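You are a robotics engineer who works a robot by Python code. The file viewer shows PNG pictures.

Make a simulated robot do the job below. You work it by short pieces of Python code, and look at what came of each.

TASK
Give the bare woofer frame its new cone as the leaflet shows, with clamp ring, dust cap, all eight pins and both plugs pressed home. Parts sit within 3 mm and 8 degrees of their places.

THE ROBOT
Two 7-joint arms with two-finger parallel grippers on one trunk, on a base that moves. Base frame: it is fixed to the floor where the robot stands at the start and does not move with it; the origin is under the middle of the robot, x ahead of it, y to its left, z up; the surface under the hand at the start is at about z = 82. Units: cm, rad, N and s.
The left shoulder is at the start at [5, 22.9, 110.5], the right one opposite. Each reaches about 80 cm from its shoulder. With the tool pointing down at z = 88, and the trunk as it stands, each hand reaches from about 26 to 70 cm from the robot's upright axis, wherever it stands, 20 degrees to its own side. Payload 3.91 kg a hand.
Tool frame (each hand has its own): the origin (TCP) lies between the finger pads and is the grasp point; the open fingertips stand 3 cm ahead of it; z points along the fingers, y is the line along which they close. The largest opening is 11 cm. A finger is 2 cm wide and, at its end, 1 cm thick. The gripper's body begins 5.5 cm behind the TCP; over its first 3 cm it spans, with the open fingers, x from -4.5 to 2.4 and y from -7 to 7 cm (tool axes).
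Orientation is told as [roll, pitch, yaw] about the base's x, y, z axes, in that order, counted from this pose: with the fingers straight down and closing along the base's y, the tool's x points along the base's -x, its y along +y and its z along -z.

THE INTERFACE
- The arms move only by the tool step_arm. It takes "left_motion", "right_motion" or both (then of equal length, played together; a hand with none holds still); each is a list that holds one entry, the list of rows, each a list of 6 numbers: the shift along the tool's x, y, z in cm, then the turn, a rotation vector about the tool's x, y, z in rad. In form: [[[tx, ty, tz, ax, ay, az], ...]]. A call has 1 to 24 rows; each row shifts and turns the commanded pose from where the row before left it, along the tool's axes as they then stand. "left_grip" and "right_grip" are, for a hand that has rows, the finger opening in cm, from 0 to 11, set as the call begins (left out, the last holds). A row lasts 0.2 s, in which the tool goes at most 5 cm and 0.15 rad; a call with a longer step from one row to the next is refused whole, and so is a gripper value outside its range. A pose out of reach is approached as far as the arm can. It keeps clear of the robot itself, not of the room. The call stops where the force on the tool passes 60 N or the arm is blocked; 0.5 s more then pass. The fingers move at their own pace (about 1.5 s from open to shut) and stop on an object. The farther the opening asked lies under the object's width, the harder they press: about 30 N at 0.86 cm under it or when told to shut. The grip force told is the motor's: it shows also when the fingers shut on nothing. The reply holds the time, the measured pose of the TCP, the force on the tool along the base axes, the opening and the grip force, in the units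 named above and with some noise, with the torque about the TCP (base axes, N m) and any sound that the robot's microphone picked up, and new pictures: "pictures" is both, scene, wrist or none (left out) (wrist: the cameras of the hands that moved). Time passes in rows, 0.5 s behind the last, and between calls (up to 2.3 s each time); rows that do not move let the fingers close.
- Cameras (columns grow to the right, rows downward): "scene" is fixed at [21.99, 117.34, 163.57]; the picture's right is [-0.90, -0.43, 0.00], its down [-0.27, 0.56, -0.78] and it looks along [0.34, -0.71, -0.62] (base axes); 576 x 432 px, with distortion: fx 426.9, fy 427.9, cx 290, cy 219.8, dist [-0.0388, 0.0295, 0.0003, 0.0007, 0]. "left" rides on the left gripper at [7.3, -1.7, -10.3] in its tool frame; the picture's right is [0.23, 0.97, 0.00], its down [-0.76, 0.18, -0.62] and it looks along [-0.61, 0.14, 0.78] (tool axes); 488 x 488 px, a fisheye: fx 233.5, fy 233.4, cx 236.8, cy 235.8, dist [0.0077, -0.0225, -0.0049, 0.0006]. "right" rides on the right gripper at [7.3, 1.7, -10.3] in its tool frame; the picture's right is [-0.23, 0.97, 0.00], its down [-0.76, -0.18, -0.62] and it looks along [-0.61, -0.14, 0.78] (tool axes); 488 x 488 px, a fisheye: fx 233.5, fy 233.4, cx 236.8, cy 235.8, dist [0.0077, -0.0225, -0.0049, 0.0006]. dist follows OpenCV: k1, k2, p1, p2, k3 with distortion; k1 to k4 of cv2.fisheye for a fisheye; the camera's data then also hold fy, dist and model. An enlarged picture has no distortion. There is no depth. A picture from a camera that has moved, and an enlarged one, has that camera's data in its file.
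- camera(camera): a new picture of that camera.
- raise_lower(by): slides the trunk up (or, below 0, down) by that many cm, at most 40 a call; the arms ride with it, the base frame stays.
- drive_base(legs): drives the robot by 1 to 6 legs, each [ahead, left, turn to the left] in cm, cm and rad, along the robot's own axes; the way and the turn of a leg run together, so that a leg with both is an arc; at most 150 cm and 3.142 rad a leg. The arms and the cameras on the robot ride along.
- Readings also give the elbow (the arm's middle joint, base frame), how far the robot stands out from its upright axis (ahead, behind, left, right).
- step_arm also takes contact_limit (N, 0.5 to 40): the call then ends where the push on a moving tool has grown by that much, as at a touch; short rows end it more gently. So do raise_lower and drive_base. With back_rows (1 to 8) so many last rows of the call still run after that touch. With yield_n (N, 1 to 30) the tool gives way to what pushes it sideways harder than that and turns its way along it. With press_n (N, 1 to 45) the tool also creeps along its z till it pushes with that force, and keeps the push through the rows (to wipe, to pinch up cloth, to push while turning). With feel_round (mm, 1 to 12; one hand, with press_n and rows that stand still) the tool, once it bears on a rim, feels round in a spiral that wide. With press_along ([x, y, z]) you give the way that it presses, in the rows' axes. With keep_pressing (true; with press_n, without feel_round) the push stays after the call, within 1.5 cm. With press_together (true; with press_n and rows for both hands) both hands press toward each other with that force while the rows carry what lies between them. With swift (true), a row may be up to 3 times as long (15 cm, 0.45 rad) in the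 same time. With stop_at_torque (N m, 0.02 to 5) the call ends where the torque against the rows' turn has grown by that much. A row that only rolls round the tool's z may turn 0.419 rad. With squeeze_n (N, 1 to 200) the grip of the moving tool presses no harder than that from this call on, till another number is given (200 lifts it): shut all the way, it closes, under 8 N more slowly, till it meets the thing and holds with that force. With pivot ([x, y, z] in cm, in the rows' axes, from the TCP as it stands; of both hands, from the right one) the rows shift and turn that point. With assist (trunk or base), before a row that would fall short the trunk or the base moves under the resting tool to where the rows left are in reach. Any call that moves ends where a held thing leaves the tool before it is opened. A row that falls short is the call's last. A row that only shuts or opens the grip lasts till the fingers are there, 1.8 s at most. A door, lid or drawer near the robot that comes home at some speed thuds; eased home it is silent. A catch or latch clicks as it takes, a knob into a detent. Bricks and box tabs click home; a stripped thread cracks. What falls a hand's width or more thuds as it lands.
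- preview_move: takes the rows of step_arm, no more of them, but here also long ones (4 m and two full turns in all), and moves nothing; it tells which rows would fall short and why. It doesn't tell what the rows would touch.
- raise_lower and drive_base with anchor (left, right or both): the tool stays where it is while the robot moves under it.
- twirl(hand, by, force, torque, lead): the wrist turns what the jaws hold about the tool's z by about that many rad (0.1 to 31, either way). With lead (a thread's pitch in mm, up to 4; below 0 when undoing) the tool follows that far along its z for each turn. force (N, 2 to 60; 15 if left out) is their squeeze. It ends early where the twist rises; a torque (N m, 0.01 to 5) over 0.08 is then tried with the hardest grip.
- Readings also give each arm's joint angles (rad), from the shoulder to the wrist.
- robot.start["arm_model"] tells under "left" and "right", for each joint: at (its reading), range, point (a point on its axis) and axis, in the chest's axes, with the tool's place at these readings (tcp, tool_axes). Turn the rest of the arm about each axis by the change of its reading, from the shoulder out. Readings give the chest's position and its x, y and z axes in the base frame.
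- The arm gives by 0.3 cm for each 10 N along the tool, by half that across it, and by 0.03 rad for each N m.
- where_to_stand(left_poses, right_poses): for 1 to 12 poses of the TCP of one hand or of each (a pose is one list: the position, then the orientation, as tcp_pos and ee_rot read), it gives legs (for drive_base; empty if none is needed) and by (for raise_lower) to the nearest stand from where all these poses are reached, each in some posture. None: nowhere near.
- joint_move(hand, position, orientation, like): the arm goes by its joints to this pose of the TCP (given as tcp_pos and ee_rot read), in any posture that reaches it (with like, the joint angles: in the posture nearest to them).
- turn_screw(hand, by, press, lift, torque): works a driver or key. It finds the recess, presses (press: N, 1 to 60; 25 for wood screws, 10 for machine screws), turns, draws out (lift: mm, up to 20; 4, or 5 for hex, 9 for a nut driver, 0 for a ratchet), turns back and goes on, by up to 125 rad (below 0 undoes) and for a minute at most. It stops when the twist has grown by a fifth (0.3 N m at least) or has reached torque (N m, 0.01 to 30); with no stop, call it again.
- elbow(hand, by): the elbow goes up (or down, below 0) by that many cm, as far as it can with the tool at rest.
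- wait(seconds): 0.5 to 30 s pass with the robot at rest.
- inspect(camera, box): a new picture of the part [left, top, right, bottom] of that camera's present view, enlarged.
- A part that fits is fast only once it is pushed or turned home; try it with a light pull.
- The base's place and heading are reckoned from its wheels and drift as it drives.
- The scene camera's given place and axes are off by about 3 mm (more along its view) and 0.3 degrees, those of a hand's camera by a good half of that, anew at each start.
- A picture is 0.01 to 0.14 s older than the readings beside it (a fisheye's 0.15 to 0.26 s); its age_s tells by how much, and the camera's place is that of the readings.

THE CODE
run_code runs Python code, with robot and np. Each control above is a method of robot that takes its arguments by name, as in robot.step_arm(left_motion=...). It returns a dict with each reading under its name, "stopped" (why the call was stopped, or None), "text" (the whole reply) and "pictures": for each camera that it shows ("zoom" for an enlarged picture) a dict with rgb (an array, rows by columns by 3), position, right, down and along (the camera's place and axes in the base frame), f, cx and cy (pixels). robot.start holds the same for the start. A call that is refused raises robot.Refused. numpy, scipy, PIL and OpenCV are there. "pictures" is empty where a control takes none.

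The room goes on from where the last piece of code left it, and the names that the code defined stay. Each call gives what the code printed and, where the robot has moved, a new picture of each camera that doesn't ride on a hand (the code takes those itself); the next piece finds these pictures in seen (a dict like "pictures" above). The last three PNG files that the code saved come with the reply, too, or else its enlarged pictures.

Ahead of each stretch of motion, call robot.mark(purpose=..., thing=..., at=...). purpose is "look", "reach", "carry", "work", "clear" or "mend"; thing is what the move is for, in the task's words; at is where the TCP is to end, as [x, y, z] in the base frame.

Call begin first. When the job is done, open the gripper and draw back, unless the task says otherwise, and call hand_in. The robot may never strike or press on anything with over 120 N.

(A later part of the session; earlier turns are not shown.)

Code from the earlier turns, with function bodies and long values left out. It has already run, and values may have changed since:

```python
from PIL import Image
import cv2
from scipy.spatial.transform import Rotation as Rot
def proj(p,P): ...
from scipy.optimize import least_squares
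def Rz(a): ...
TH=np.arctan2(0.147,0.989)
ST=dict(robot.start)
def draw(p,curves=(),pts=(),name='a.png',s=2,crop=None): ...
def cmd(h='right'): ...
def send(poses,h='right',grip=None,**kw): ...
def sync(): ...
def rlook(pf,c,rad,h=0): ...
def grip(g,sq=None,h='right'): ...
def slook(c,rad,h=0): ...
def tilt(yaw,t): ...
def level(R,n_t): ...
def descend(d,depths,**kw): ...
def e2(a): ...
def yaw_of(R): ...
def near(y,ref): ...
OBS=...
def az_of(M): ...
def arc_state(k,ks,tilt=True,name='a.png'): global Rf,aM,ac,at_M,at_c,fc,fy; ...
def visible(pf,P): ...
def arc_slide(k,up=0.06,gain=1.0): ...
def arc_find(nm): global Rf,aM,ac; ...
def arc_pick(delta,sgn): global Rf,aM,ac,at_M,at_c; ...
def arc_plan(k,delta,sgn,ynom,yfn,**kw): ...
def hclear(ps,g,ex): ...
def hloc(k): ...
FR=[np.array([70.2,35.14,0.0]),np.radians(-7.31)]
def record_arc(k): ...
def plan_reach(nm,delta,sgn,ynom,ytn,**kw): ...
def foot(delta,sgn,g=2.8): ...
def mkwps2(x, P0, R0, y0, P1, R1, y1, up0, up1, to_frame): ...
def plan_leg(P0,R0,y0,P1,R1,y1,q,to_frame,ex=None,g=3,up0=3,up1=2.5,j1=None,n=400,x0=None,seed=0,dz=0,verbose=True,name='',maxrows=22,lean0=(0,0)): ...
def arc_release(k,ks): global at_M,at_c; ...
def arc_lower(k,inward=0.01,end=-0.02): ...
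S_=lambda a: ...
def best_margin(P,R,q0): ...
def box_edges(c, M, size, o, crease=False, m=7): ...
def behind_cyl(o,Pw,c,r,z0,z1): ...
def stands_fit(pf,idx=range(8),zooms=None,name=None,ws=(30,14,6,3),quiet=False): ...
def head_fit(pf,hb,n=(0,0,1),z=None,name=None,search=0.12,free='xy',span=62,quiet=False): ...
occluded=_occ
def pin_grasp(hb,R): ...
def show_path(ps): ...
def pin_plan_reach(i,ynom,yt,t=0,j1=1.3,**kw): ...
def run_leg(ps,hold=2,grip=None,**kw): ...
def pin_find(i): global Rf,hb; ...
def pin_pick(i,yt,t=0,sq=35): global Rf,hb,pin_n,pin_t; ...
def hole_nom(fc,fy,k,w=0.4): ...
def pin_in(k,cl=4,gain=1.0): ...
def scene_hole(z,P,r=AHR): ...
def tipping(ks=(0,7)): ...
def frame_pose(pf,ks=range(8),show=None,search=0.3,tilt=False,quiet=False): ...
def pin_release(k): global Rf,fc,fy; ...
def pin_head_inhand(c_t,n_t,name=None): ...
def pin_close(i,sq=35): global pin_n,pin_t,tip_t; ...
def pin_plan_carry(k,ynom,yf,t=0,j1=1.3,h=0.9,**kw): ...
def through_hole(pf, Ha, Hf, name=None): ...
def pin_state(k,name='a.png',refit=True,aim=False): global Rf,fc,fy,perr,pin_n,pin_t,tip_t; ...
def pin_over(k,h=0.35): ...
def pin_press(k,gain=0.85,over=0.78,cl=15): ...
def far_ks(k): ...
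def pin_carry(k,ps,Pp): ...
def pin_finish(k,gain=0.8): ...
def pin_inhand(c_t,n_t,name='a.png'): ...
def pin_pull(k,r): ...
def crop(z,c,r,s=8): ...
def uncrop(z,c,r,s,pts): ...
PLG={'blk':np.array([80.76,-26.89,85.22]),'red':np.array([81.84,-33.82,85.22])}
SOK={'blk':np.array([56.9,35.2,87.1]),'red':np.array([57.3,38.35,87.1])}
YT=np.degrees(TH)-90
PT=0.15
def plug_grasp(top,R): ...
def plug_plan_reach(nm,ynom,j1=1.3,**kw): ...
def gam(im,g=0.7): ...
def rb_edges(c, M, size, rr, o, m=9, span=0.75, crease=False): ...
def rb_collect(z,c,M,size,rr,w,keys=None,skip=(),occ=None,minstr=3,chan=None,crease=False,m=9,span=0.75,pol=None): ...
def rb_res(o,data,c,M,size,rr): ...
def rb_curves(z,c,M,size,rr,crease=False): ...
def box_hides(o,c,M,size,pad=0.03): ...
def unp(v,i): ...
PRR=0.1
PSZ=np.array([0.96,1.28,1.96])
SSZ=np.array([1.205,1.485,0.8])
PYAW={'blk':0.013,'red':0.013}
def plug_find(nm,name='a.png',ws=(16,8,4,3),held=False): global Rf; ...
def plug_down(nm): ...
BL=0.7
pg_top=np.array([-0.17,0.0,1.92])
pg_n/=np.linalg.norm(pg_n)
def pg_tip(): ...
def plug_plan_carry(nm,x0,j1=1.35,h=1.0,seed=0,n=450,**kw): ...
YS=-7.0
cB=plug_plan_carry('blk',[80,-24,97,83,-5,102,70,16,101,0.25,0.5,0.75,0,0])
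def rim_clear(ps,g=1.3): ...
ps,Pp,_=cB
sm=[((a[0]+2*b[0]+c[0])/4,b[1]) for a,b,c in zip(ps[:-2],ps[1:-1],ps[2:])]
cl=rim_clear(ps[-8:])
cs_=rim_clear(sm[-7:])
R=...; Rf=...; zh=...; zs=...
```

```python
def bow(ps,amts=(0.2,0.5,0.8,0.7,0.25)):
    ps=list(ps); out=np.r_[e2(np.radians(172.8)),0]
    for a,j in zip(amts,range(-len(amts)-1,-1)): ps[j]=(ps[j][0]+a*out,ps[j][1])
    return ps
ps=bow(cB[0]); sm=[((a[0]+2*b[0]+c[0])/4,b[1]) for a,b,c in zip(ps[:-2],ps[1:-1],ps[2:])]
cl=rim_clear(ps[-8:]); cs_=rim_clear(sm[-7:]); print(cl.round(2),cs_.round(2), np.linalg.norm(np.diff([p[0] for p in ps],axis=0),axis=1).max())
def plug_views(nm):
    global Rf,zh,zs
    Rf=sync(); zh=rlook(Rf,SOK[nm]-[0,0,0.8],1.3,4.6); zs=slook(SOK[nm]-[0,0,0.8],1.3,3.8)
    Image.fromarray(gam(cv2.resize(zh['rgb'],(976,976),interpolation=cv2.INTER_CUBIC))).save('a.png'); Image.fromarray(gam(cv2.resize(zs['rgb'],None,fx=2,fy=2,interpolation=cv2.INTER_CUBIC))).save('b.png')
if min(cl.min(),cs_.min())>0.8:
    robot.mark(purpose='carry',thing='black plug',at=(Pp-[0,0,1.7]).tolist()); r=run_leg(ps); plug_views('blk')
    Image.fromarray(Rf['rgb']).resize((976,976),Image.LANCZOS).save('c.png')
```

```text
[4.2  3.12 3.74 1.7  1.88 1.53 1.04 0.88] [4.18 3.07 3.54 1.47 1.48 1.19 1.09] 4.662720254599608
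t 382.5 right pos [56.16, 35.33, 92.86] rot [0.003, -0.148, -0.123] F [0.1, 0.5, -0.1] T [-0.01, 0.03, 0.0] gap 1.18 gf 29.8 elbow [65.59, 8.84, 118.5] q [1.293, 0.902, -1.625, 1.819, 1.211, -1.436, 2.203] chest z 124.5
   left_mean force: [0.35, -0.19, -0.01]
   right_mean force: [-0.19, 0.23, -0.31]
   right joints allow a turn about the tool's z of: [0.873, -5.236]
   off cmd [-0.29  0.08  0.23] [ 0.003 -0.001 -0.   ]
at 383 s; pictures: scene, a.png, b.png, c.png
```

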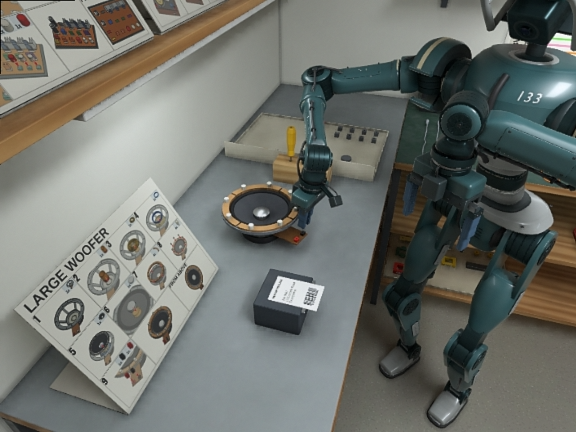

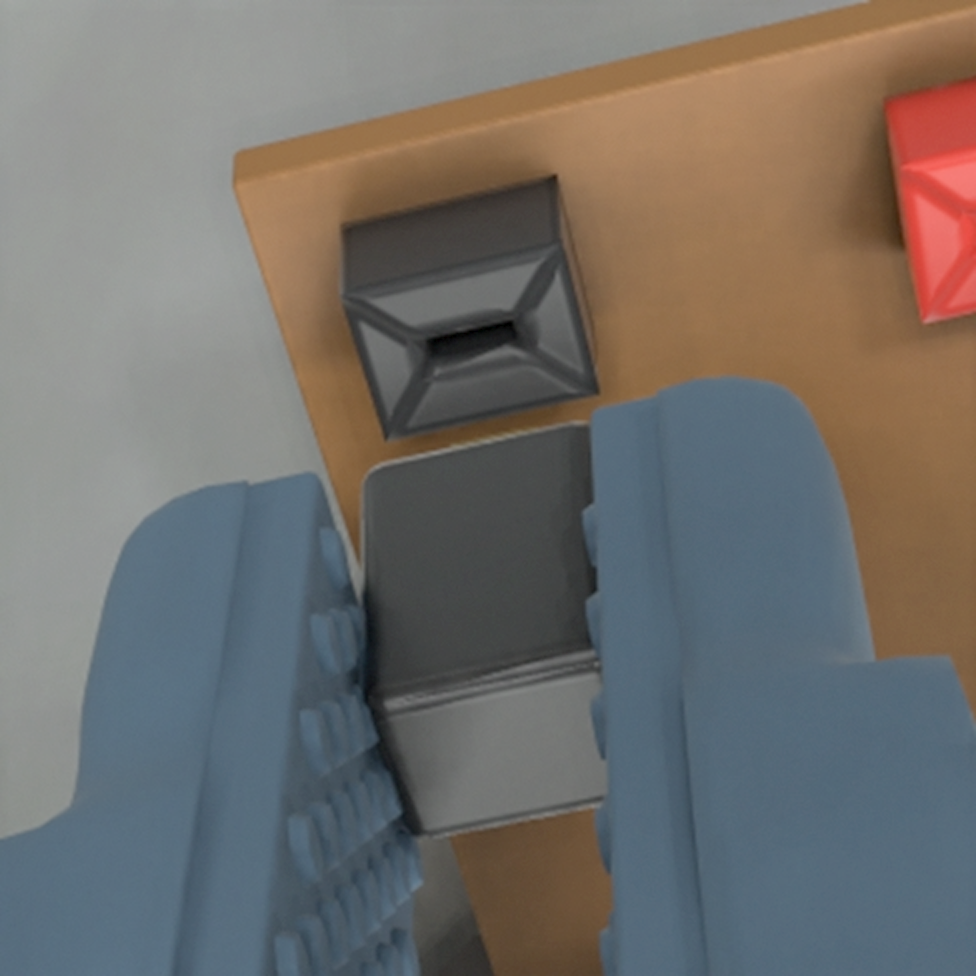

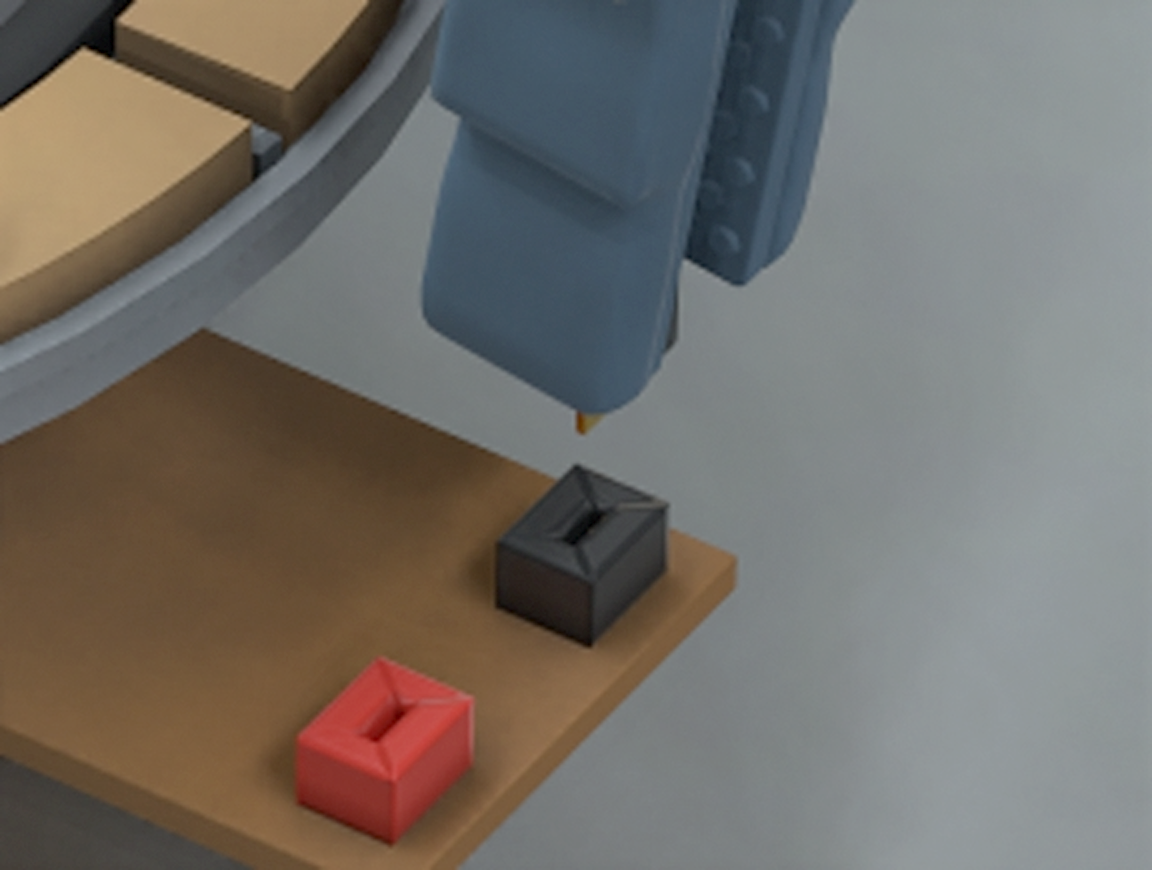

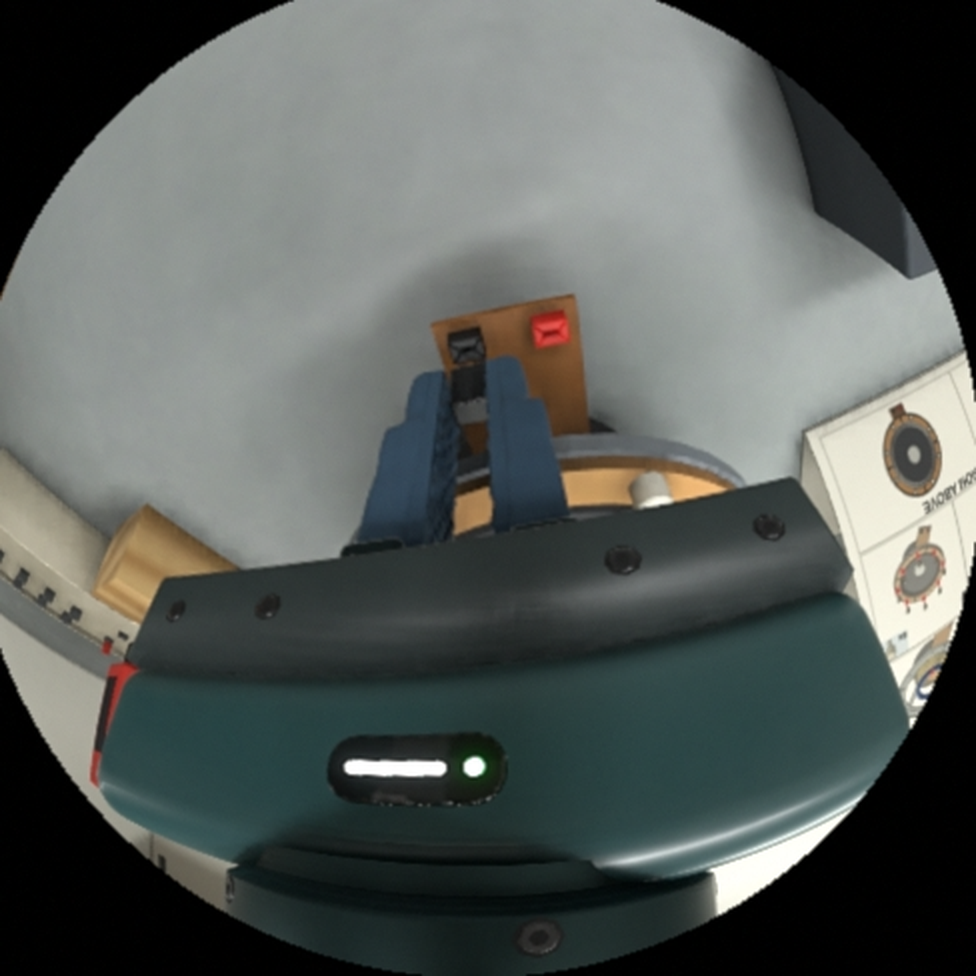

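```python
KSZ=np.array([1.0,1.3,0.75]); KD=3.2; SYAW=[np.radians(172.9)]
def sock_fit(zooms,pf=None,free_size=False,zfix=None,ws=(14,7,4,3),top0=None,names=('blk','red'),hide=None):
    # zooms: dict name->zoom (same camera). Returns the black socket's top centre, yaw, size
    v=np.r_[SOK['blk'] if top0 is None else top0,SYAW[0],KSZ,KD]; z0=v[2] if zfix is None else zfix
    def un_(v,nm):
        M=Rz(v[3]); return M,v[:3]-[0,0,v[6]/2]-(v[7]*M[:,1] if nm=='red' else 0),v[4:7]
    for w in ws:
        data=[]
        for nm,z in zooms.items():
            M,c,sz=un_(v,nm); oc=lambda P:(occluded(pf,P,ST['right_finger_gap']) if pf is not None else np.zeros(len(P),bool))|(hide(z,P) if hide else False)
            data.append((nm,z,rb_collect(z,c,M,sz,0,w,occ=oc,minstr=3)))
        def f(v):
            out=[(0.03 if free_size and w<8 else 5)*(v[4:7]-KSZ),[(0.1 if free_size else 5)*(v[7]-KD),(0.05 if zfix is None else 5)*(v[2]-z0),0.3*(v[3]-SYAW[0])]]
            for nm,z,d in data:
                M,c,sz=un_(v,nm); out.append(rb_res(z['position'],d,c,M,sz,0))
            return np.concatenate(out)
        o=least_squares(f,v,loss='cauchy',f_scale=0.0015*w+0.006); v=o.x
    ims=[draw(z,[rb_curves(z,un_(v,nm)[1],un_(v,nm)[0],v[4:7],0,True)],np.vstack([x[1] for x in d]+[np.zeros((1,2))]),name=None,s=1) for nm,z,d in data]
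    return v,float(np.median(abs(o.fun))),ims
Zh={nm:rlook(Rf,SOK[nm]-[0,0,0.8],1.2,1.0) for nm in SOK}; Zs={nm:slook(SOK[nm]-[0,0,0.8],1.2,1.0) for nm in SOK}
vh,rh,imh=sock_fit(Zh,Rf,free_size=True,zfix=87.1,ws=(30,16,7,4,3)); print(vh.round(3),np.degrees(vh[3]),rh)
vs,rs,ims_=sock_fit(Zs,None,free_size=True,zfix=87.1,ws=(10,6,4,3)); print(vs.round(3),np.degrees(vs[3]),rs)
Image.fromarray(np.hstack(imh)).save('a.png'); Image.fromarray(np.hstack(ims_)).save('b.png')
fcN,fyN=frame_pose(Rf,show='c.png')
```

```text
[57.052 35.15  87.1    3.013  0.954  1.302  0.828  3.216] 172.64303062569635 0.0034404936140004505
[56.904 35.135 87.1    3.023  0.988  1.315  0.77   3.179] 173.2155572545025 0.0032901509314022803
frame from [] [70.16 35.15  0.  ] yaw -7.25  res 0.0000
at 383 s; pictures: a.png, b.png
```

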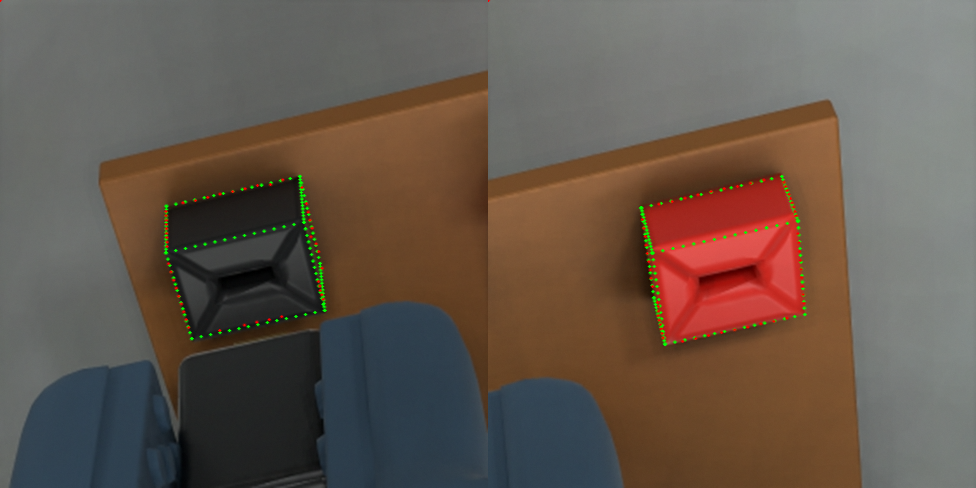

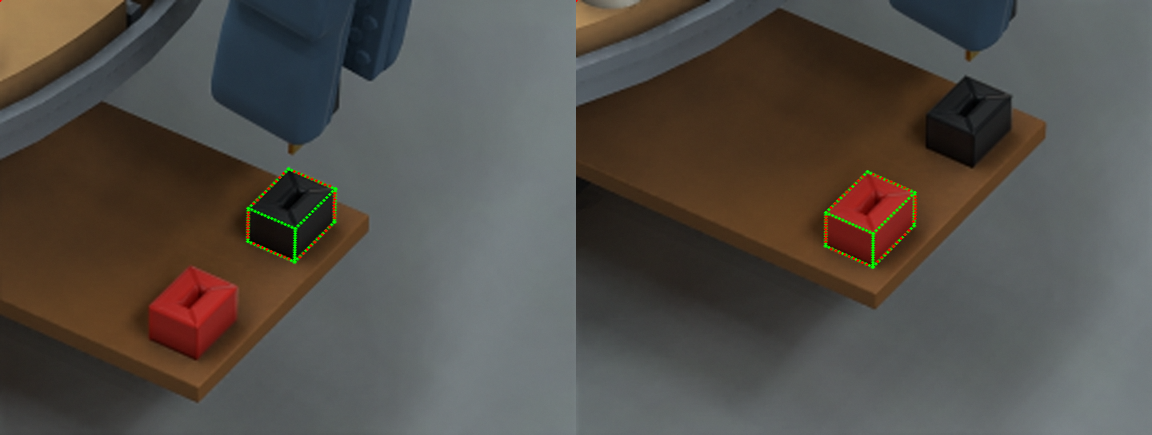

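```python
KSZ=np.array([0.98,1.305,0.79]); KD=3.2; BW=0.5; BT=0.09
def plug_M(n_t):
    y=np.array([0,-1.,0]); y=y-(y@n_t)*n_t; y/=np.linalg.norm(y); return np.stack([np.cross(y,n_t),y,n_t],1)
def plug_inhand(name='a.png',ws=(10,5,3),zprior=1.92):
    global pg_top,pg_n
    P,R=cmd(); z=rlook(Rf,P+R@(pg_top-2.3*pg_n),1.2,2.4); o_=z['position']; gap=ST['right_finger_gap']
    v=np.r_[pg_top,pg_n[0],pg_n[1]]; v0=v.copy()
    def un_(v):
        n=np.r_[v[3],v[4],-np.sqrt(1-v[3]**2-v[4]**2)]; return P+R@(v[:3]-PSZ[2]/2*n),R@plug_M(n),n
    for w in ws:
        c,M,n=un_(v); d=rb_collect(z,c,M,PSZ,PRR,w,keys=('-x+z','+x-z'),occ=lambda Q:occluded(Rf,Q,gap+0.2),m=15,span=0.95)
        d+=rb_collect(z,c,M,PSZ,PRR,min(w,4),keys=('+x+y',),occ=lambda Q:((Q-c)@M[:,2]>-0.3),m=15,span=0.9)
        def f(v):
            c,M,n=un_(v); return np.r_[rb_res(o_,d,c,M,PSZ,PRR),1.0*(v[2]-zprior),0.3*v[1],1.0*v[4],0.05*(v[3]-v0[3])]
        o=least_squares(f,v,loss='cauchy',f_scale=0.0015*w+0.006); v=o.x
    c,M,n=un_(v); pg_top,pg_n=v[:3],n
    draw(z,[rb_curves(z,c,M,PSZ,PRR,True)],np.vstack([x[1] for x in d]),name=name)
    print('plug in hand',pg_top.round(3),pg_n.round(3),'res %.4f'%np.median(abs(o.fun)),[(x[0],len(x[1])) for x in d])
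def plug_state(nm,refit=True,show=True,ws=(16,7,4,3),hidden=False):
    global Rf,perr,Sh,Ss,zs,Myaw
    Rf=sync(); P,R=cmd()
    if refit: plug_inhand()
    M=R@plug_M(pg_n); c=P+R@(pg_top-PSZ[2]/2*pg_n)
    Zh={k:rlook(Rf,SOK[k]-[0,0,0.8],1.2,1.0) for k in SOK}
    def hide(z,Q):
        h=box_hides(z['position'],c,M,PSZ,0.08)(Q)
        for k in PLUGGED: h|=box_hides(z['position'],SOK[k]+[0,0,1.0],Rz(SYAW[0]),PSZ,0.1)(Q)
        return h
    vh,rh,imh=sock_fit(Zh,Rf,ws=ws,hide=hide); Myaw=Rz(vh[3]); SOK['blk']=vh[:3].copy(); SOK['red']=vh[:3]-KD*Myaw[:,1]; Sh=SOK[nm]
    Image.fromarray(np.hstack(imh)).save('c.png')
    perr=P+R@pg_tip()-Sh
    print('socket',Sh.round(3),'yaw %.2f res %.4f'%(np.degrees(vh[3]),rh),'| tip rel socket',perr.round(3),'(out,tang)',(Myaw.T@perr)[:2].round(3),'axis',M[:,2].round(3),'yaw err %.3f'%np.arctan2(M[:,0]@Myaw[:,1],M[:,0]@Myaw[:,0]))
    if show:
        Zs={k:slook(SOK[k]-[0,0,0.8],1.2,1.0) for k in SOK}
        def hs(z,Q):
            q=(Q-P)@R; o=R.T@(z['position']-P); h=hide(z,Q)
            for sy in (-1,1): h|=box_hides(z['position'],P+R@[0,sy*(ST['right_finger_gap']/2+0.7),0],R,(2.2,1.5,6.1),0.1)(Q)
            return h
        vs,rs,_=sock_fit(Zs,None,zfix=vh[2],ws=(12,6,4,3),hide=hs); sh=vs[:3]-vh[:3]; zs=Zs[nm]
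        cb=P+R@(pg_top-(PSZ[2]+BL/2)*pg_n)+sh
        im=draw(zs,[rb_curves(zs,c+sh,M,PSZ,PRR,True)[::2],rb_curves(zs,cb,M,(BT,BW,BL),0,False)[::2],rb_curves(zs,Sh+sh-[0,0,KSZ[2]/2],Myaw,KSZ,0)[::2]],name=None,s=4)
        q=(proj(zs,(Sh+sh+[0,0,0.8])[None])[0]*4).astype(int); raw=np.array(Image.fromarray(zs['rgb']).resize(im.shape[1::-1],Image.LANCZOS))
        sl=(slice(max(q[1]-400,0),q[1]+400),slice(max(q[0]-300,0),q[0]+300)); Image.fromarray(gam(np.hstack([raw[sl],im[sl]]))).save('b.png'); Ss=Sh+sh; print('scene shift',sh.round(3),'res %.4f'%rs)
PLUGGED=set(); SOK['blk']=np.array([57.0,35.16,87.18]); SOK['red']=SOK['blk']-KD*Rz(SYAW[0])[:,1]
plug_state('blk')
```

```text
plug in hand [-0.091 -0.009  1.92 ] [-0.103 -0.001 -0.995] res 0.0008 [('-x+z', 11), ('+x-z', 11), ('+x+y', 5)]
socket [57.027 35.162 87.142] yaw 172.81 res 0.0026 | tip rel socket [-0.122  0.151  1.269] (out,tang) [ 0.14  -0.135] axis [-0.045  0.004  0.999] yaw err 0.004
scene shift [-0.14   0.011 -0.   ] res 0.0034
at 383 s; pictures: a.png, c.png, b.png
```

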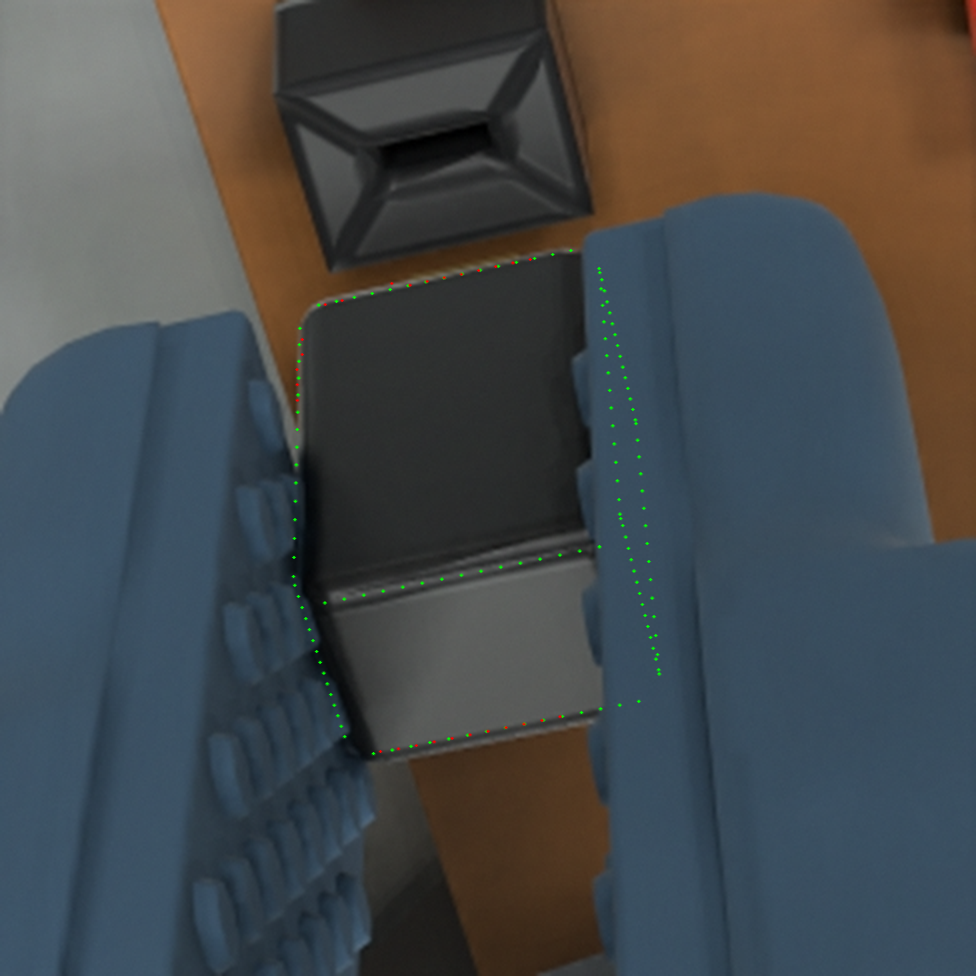

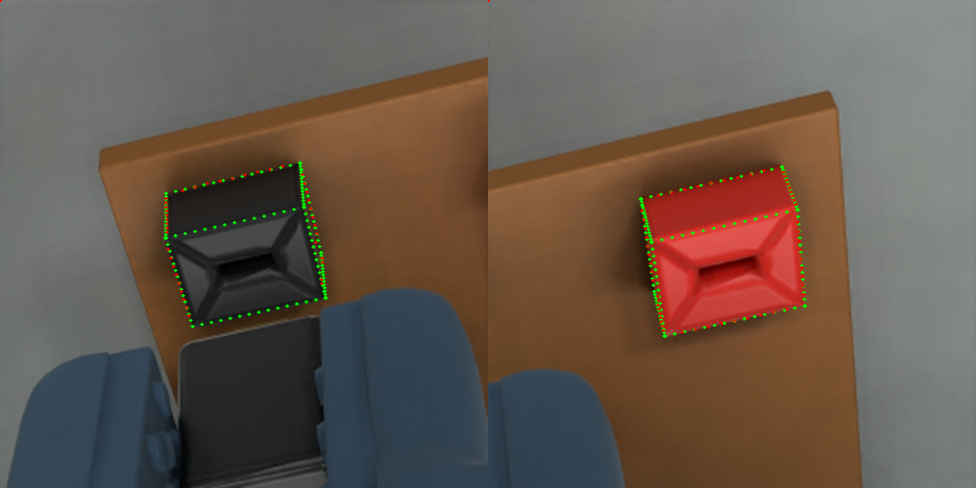

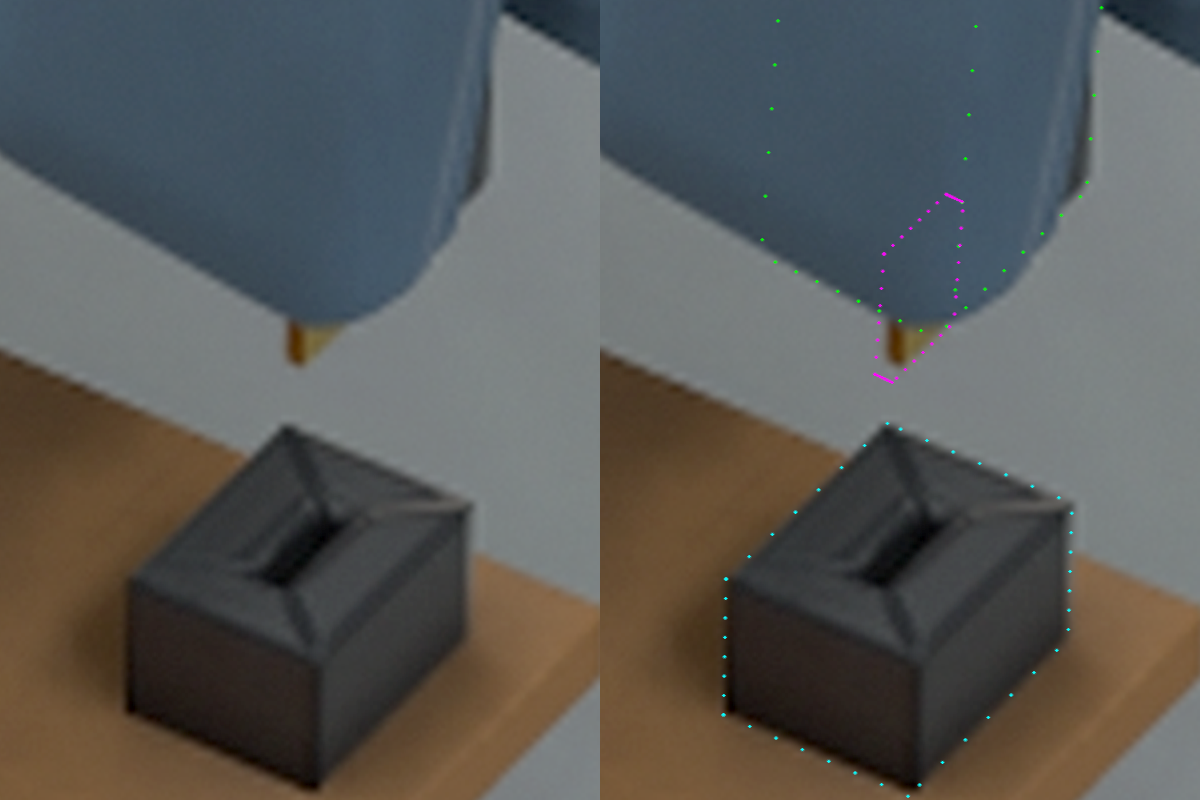

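```python
PSZ=np.array([1.0,1.3,2.0]); PRR=0.11; PCH=[(1,0,-1)]
def plug_inhand(name='a.png',ws=(10,5,3),zprior=None):
    global pg_top,pg_n
    zprior=PZ[0] if zprior is None else zprior
    P,R=cmd(); z=rlook(Rf,P+R@(pg_top-2.3*pg_n),1.2,2.4); o_=z['position']; gap=ST['right_finger_gap']
    v=np.r_[pg_top,pg_n[0],pg_n[1]]; v0=v.copy()
    def un_(v):
        n=np.r_[v[3],v[4],-np.sqrt(1-v[3]**2-v[4]**2)]; return P+R@(v[:3]-PSZ[2]/2*n),R@plug_M(n),n
    for w in ws:
        c,M,n=un_(v); d=rb_collect(z,c,M,PSZ,PRR,w,keys=('-x+z','+x-z'),occ=lambda Q:occluded(Rf,Q,gap+0.2),m=15,span=0.95,chan=PCH[0],minstr=4)
        d+=rb_collect(z,c,M,PSZ,PRR,min(w,4),keys=('+x+y',),occ=lambda Q:((Q-c)@M[:,2]>-0.3),m=15,span=0.9,chan=PCH[0],minstr=4)
        def f(v):
            c,M,n=un_(v); return np.r_[rb_res(o_,d,c,M,PSZ,PRR),1.0*(v[2]-zprior),0.3*v[1],1.0*v[4],0.05*(v[3]-v0[3])]
        o=least_squares(f,v,loss='cauchy',f_scale=0.0015*w+0.006); v=o.x
    c,M,n=un_(v); pg_top,pg_n=v[:3],n
    draw(z,[rb_curves(z,c,M,PSZ,PRR,False)],np.vstack([x[1] for x in d]),name=name)
    print('plug in hand',pg_top.round(3),pg_n.round(3),'res %.4f'%np.median(abs(o.fun)),[(x[0],len(x[1])) for x in d])
PZ=[1.90]; pg_top=np.array([-0.16,0,1.9]); pg_n=np.array([-0.147,0,-0.989]); BL=0.65; BW=0.48; BT=0.1
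plug_state('blk',ws=(6,4,3))
```

```text
plug in hand [-0.129  0.     1.9  ] [-0.12  -0.003 -0.993] res 0.0010 [('-x+z', 8), ('+x-z', 13), ('+x+y', 5)]
socket [57.024 35.162 87.145] yaw 172.77 res 0.0028 | tip rel socket [-0.129  0.167  1.3  ] (out,tang) [ 0.149 -0.15 ] axis [-0.028 -0.     1.   ] yaw err 0.004
scene shift [-0.137  0.014 -0.   ] res 0.0036
at 383 s; pictures: a.png, c.png, b.png
```

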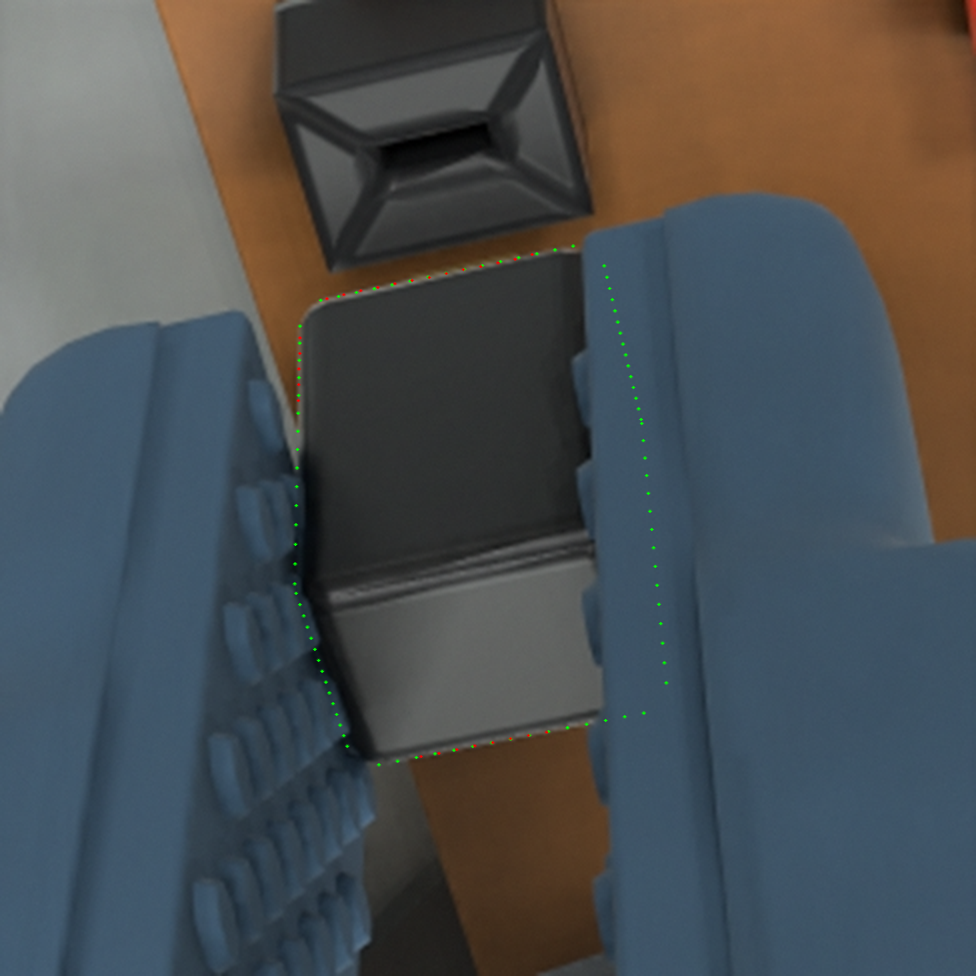

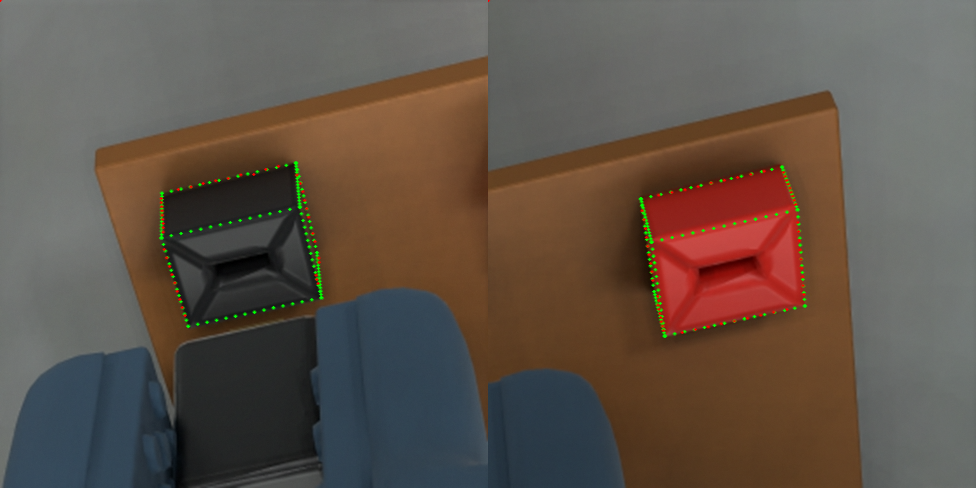

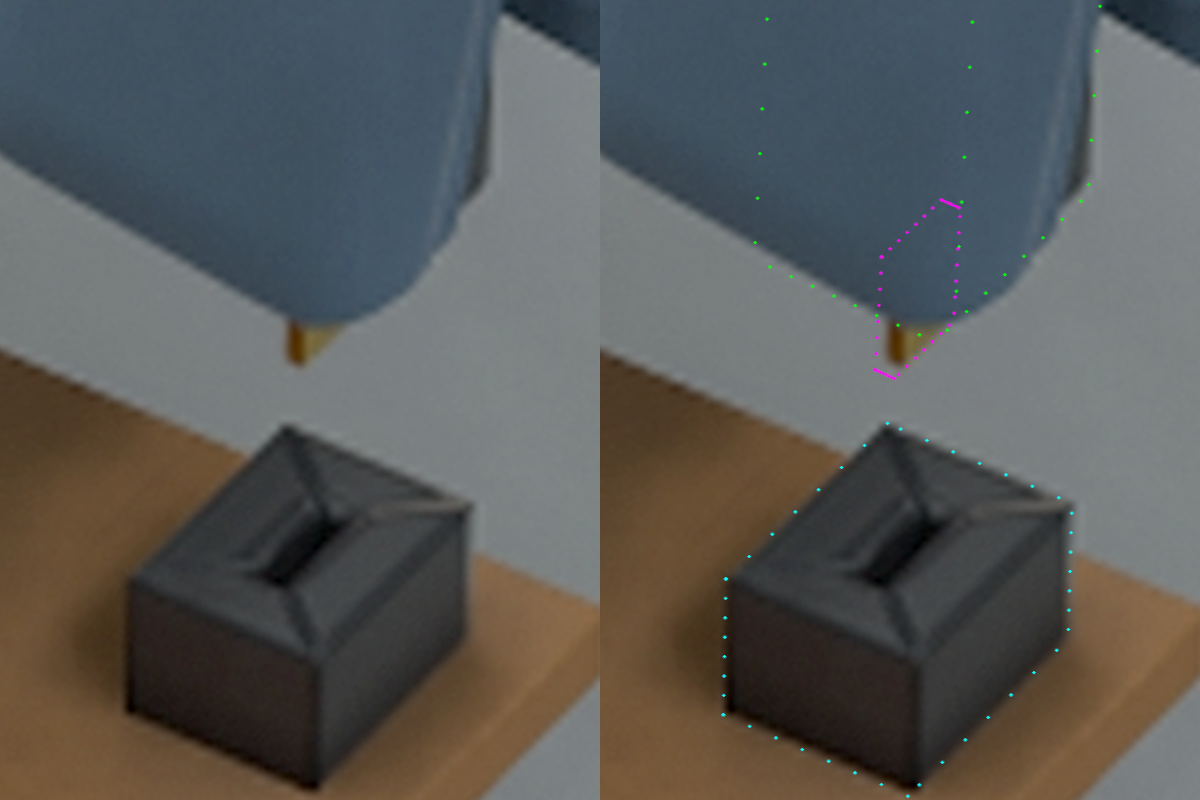

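```python
def plug_over(h=0.3,lev=0.5):
    P,R=cmd(); Rl=level(R,pg_n); R1=Rot.from_rotvec(lev*Rot.from_matrix(Rl@R.T).as_rotvec()).as_matrix()@R; P1=P+R@pg_tip()-perr+[0,0,h]-R1@pg_tip()
    return send([((P+P1)/2+[0,0,0.05],R1),(P1,R1),(P1,R1),(P1,R1)],contact_limit=3)
BW=0.4
r=plug_over(0.35); plug_state('blk',ws=(8,4,3))
```

```text
t 383.5 right pos [56.5, 35.18, 91.91] rot [0.003, -0.135, -0.123] F [-0.9, 0.5, -0.3] T [0.01, -0.01, 0.0] gap 1.18 gf 29.8 elbow [65.41, 8.8, 118.21] q [1.272, 0.909, -1.627, 1.805, 1.204, -1.407, 2.189] chest z 124.5
   left_mean force: [-0.15, 0.24, -0.22]
   right_mean force: [0.18, -0.11, 0.01]
   right joints allow a turn about the tool's z of: [0.873, -5.236]
   off cmd [-0.11 -0.03 -0.1 ] [ 0.004 -0.001 -0.001]
plug in hand [-0.136  0.009  1.9  ] [-0.143 -0.003 -0.99 ] res 0.0010 [('-x+z', 9), ('+x-z', 7), ('+x+y', 5)]
socket [57.003 35.103 87.069] yaw 172.80 res 0.0026 | tip rel socket [0.06  0.003 0.308] (out,tang) [-0.06  -0.011] axis [ 0.006 -0.007  1.   ] yaw err 0.004
scene shift [-0.075 -0.016 -0.   ] res 0.0037
at 384 s; pictures: scene, a.png, c.png, b.png
```

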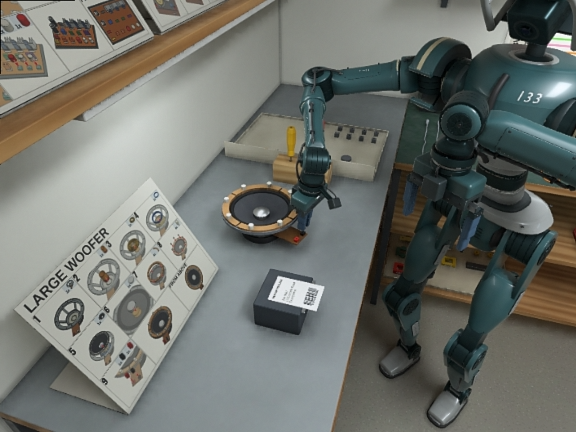

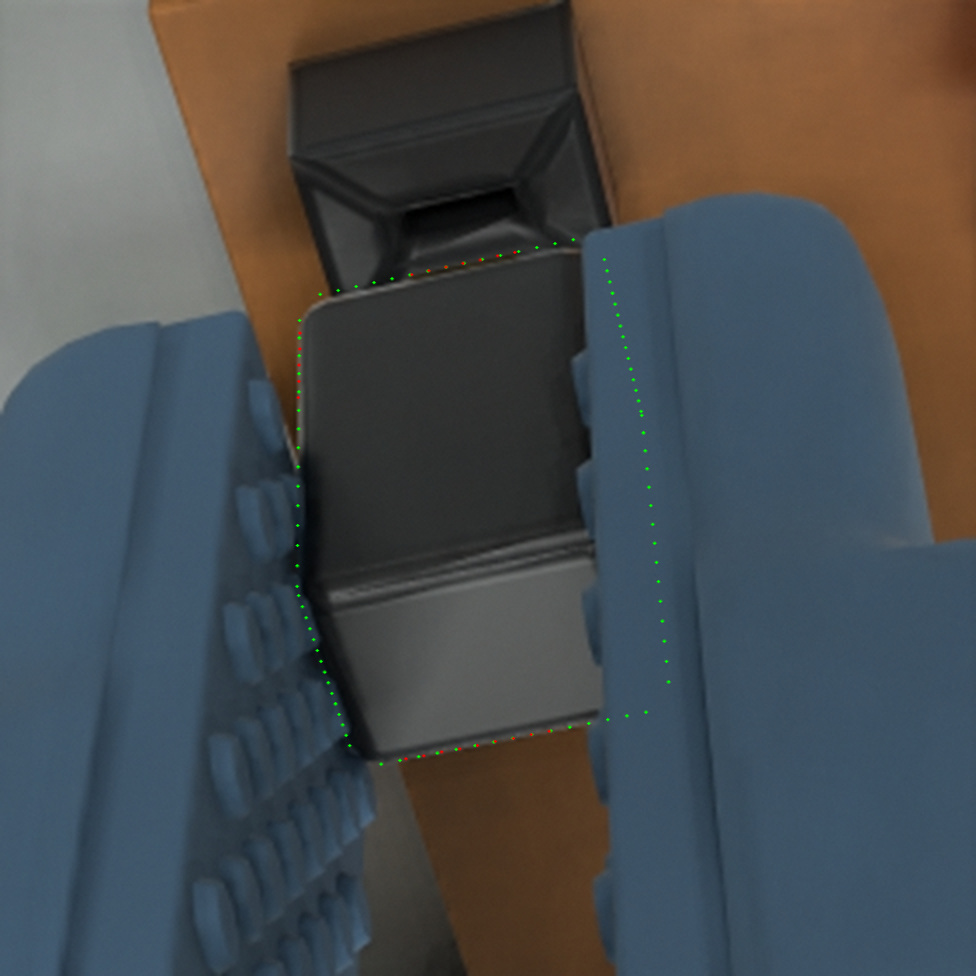

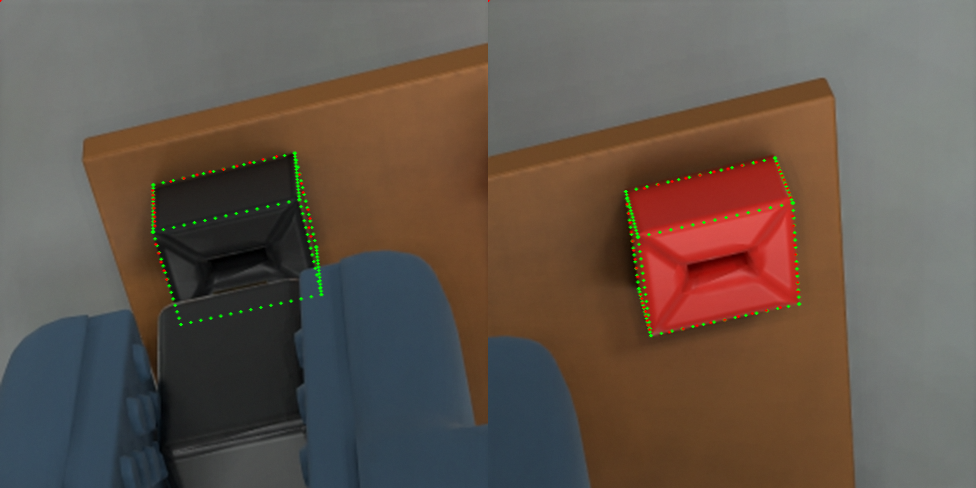

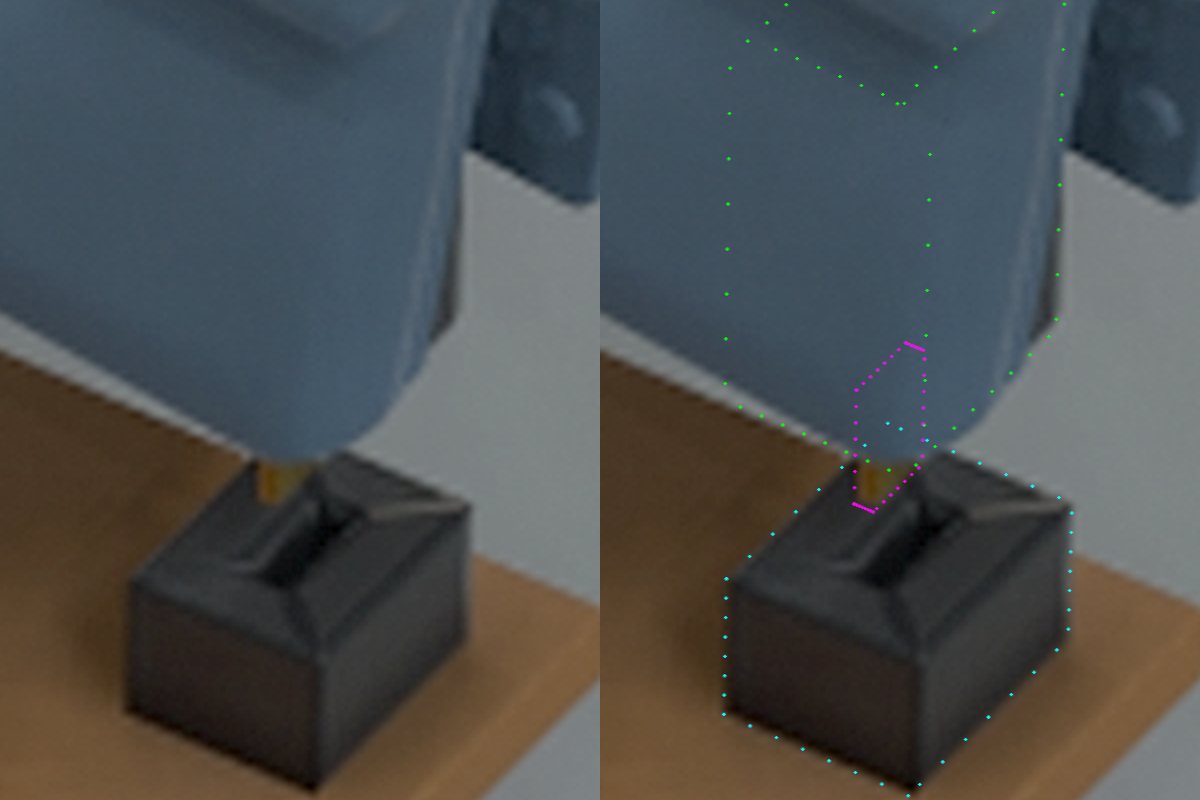

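```python
pg_top=np.array([-0.129,0,1.9]); pg_n=np.array([-0.125,-0.003,-0.992]); pg_n/=np.linalg.norm(pg_n); BW=0.48
def woofer_shot(): return slook(np.r_[FR[0][:2],88],12,5)
W0=woofer_shot(); Wfar0=slook(hole_nom(np.r_[FR[0][:2],0],FR[1],0)-[0,0,1],2.0,2.0)
def far_shift():
    z=slook(hole_nom(np.r_[FR[0][:2],0],FR[1],0)-[0,0,1],2.0,2.0); g=lambda p:np.float32(cv2.cvtColor(p['rgb'],cv2.COLOR_RGB2GRAY))
    win=cv2.createHanningWindow(g(z).shape[::-1],cv2.CV_32F); (dx,dy),c=cv2.phaseCorrelate(g(Wfar0),g(z),win); s=z['f']/np.linalg.norm(z['position']-np.r_[FR[0][:2]+[10,2],92])
    print('far rim moved (right,down) cm',round(dx/s,3),round(dy/s,3),'conf %.2f'%c)
def plug_press(nm,dxy,D,over=0.7,cl=14):
    P,R=cmd(); robot.mark(purpose='work',thing={'blk':'black','red':'red'}[nm]+' plug',at=(P-[0,0,D]).tolist())
    n=int(np.ceil((D+over-0.1)/0.2)); zs_=list(np.linspace(0.1,D+over,n+1))+[D+over]*2
    r=descend(dxy,zs_,contact_limit=cl); plug_state(nm,refit=False,ws=(8,4,3)); far_shift(); return r
rp=plug_press('blk',0.04*Myaw[:2,0],1.05)
```

```text
t 386.3 right pos [56.49, 35.23, 90.86] rot [0.001, -0.135, -0.121] F [-1.3, -2.0, 3.3] T [-0.03, 0.02, -0.01] gap 1.18 gf 29.9 elbow [65.35, 8.78, 117.9] q [1.25, 0.899, -1.628, 1.785, 1.19, -1.393, 2.185] chest z 124.5
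   right joints allow a turn about the tool's z of: [0.873, -5.236]
   heard: snap
   stopped in row 11 (right hand): the force on the tool changed by as much as was asked; the commanded pose now lies on the row's line, as far along as the tool got
socket [47.634 35.264 87.069] yaw 172.90 res 0.0000 | tip rel socket [ 9.309 -0.26  -0.694] (out,tang) [-9.27  -0.892] axis [-0.011 -0.002  1.   ] yaw err 0.001
scene shift [0. 0. 0.] res 0.0000
far rim moved (right,down) cm 0.001 -0.001 conf 1.02
at 386 s; pictures: scene, c.png, b.png
```

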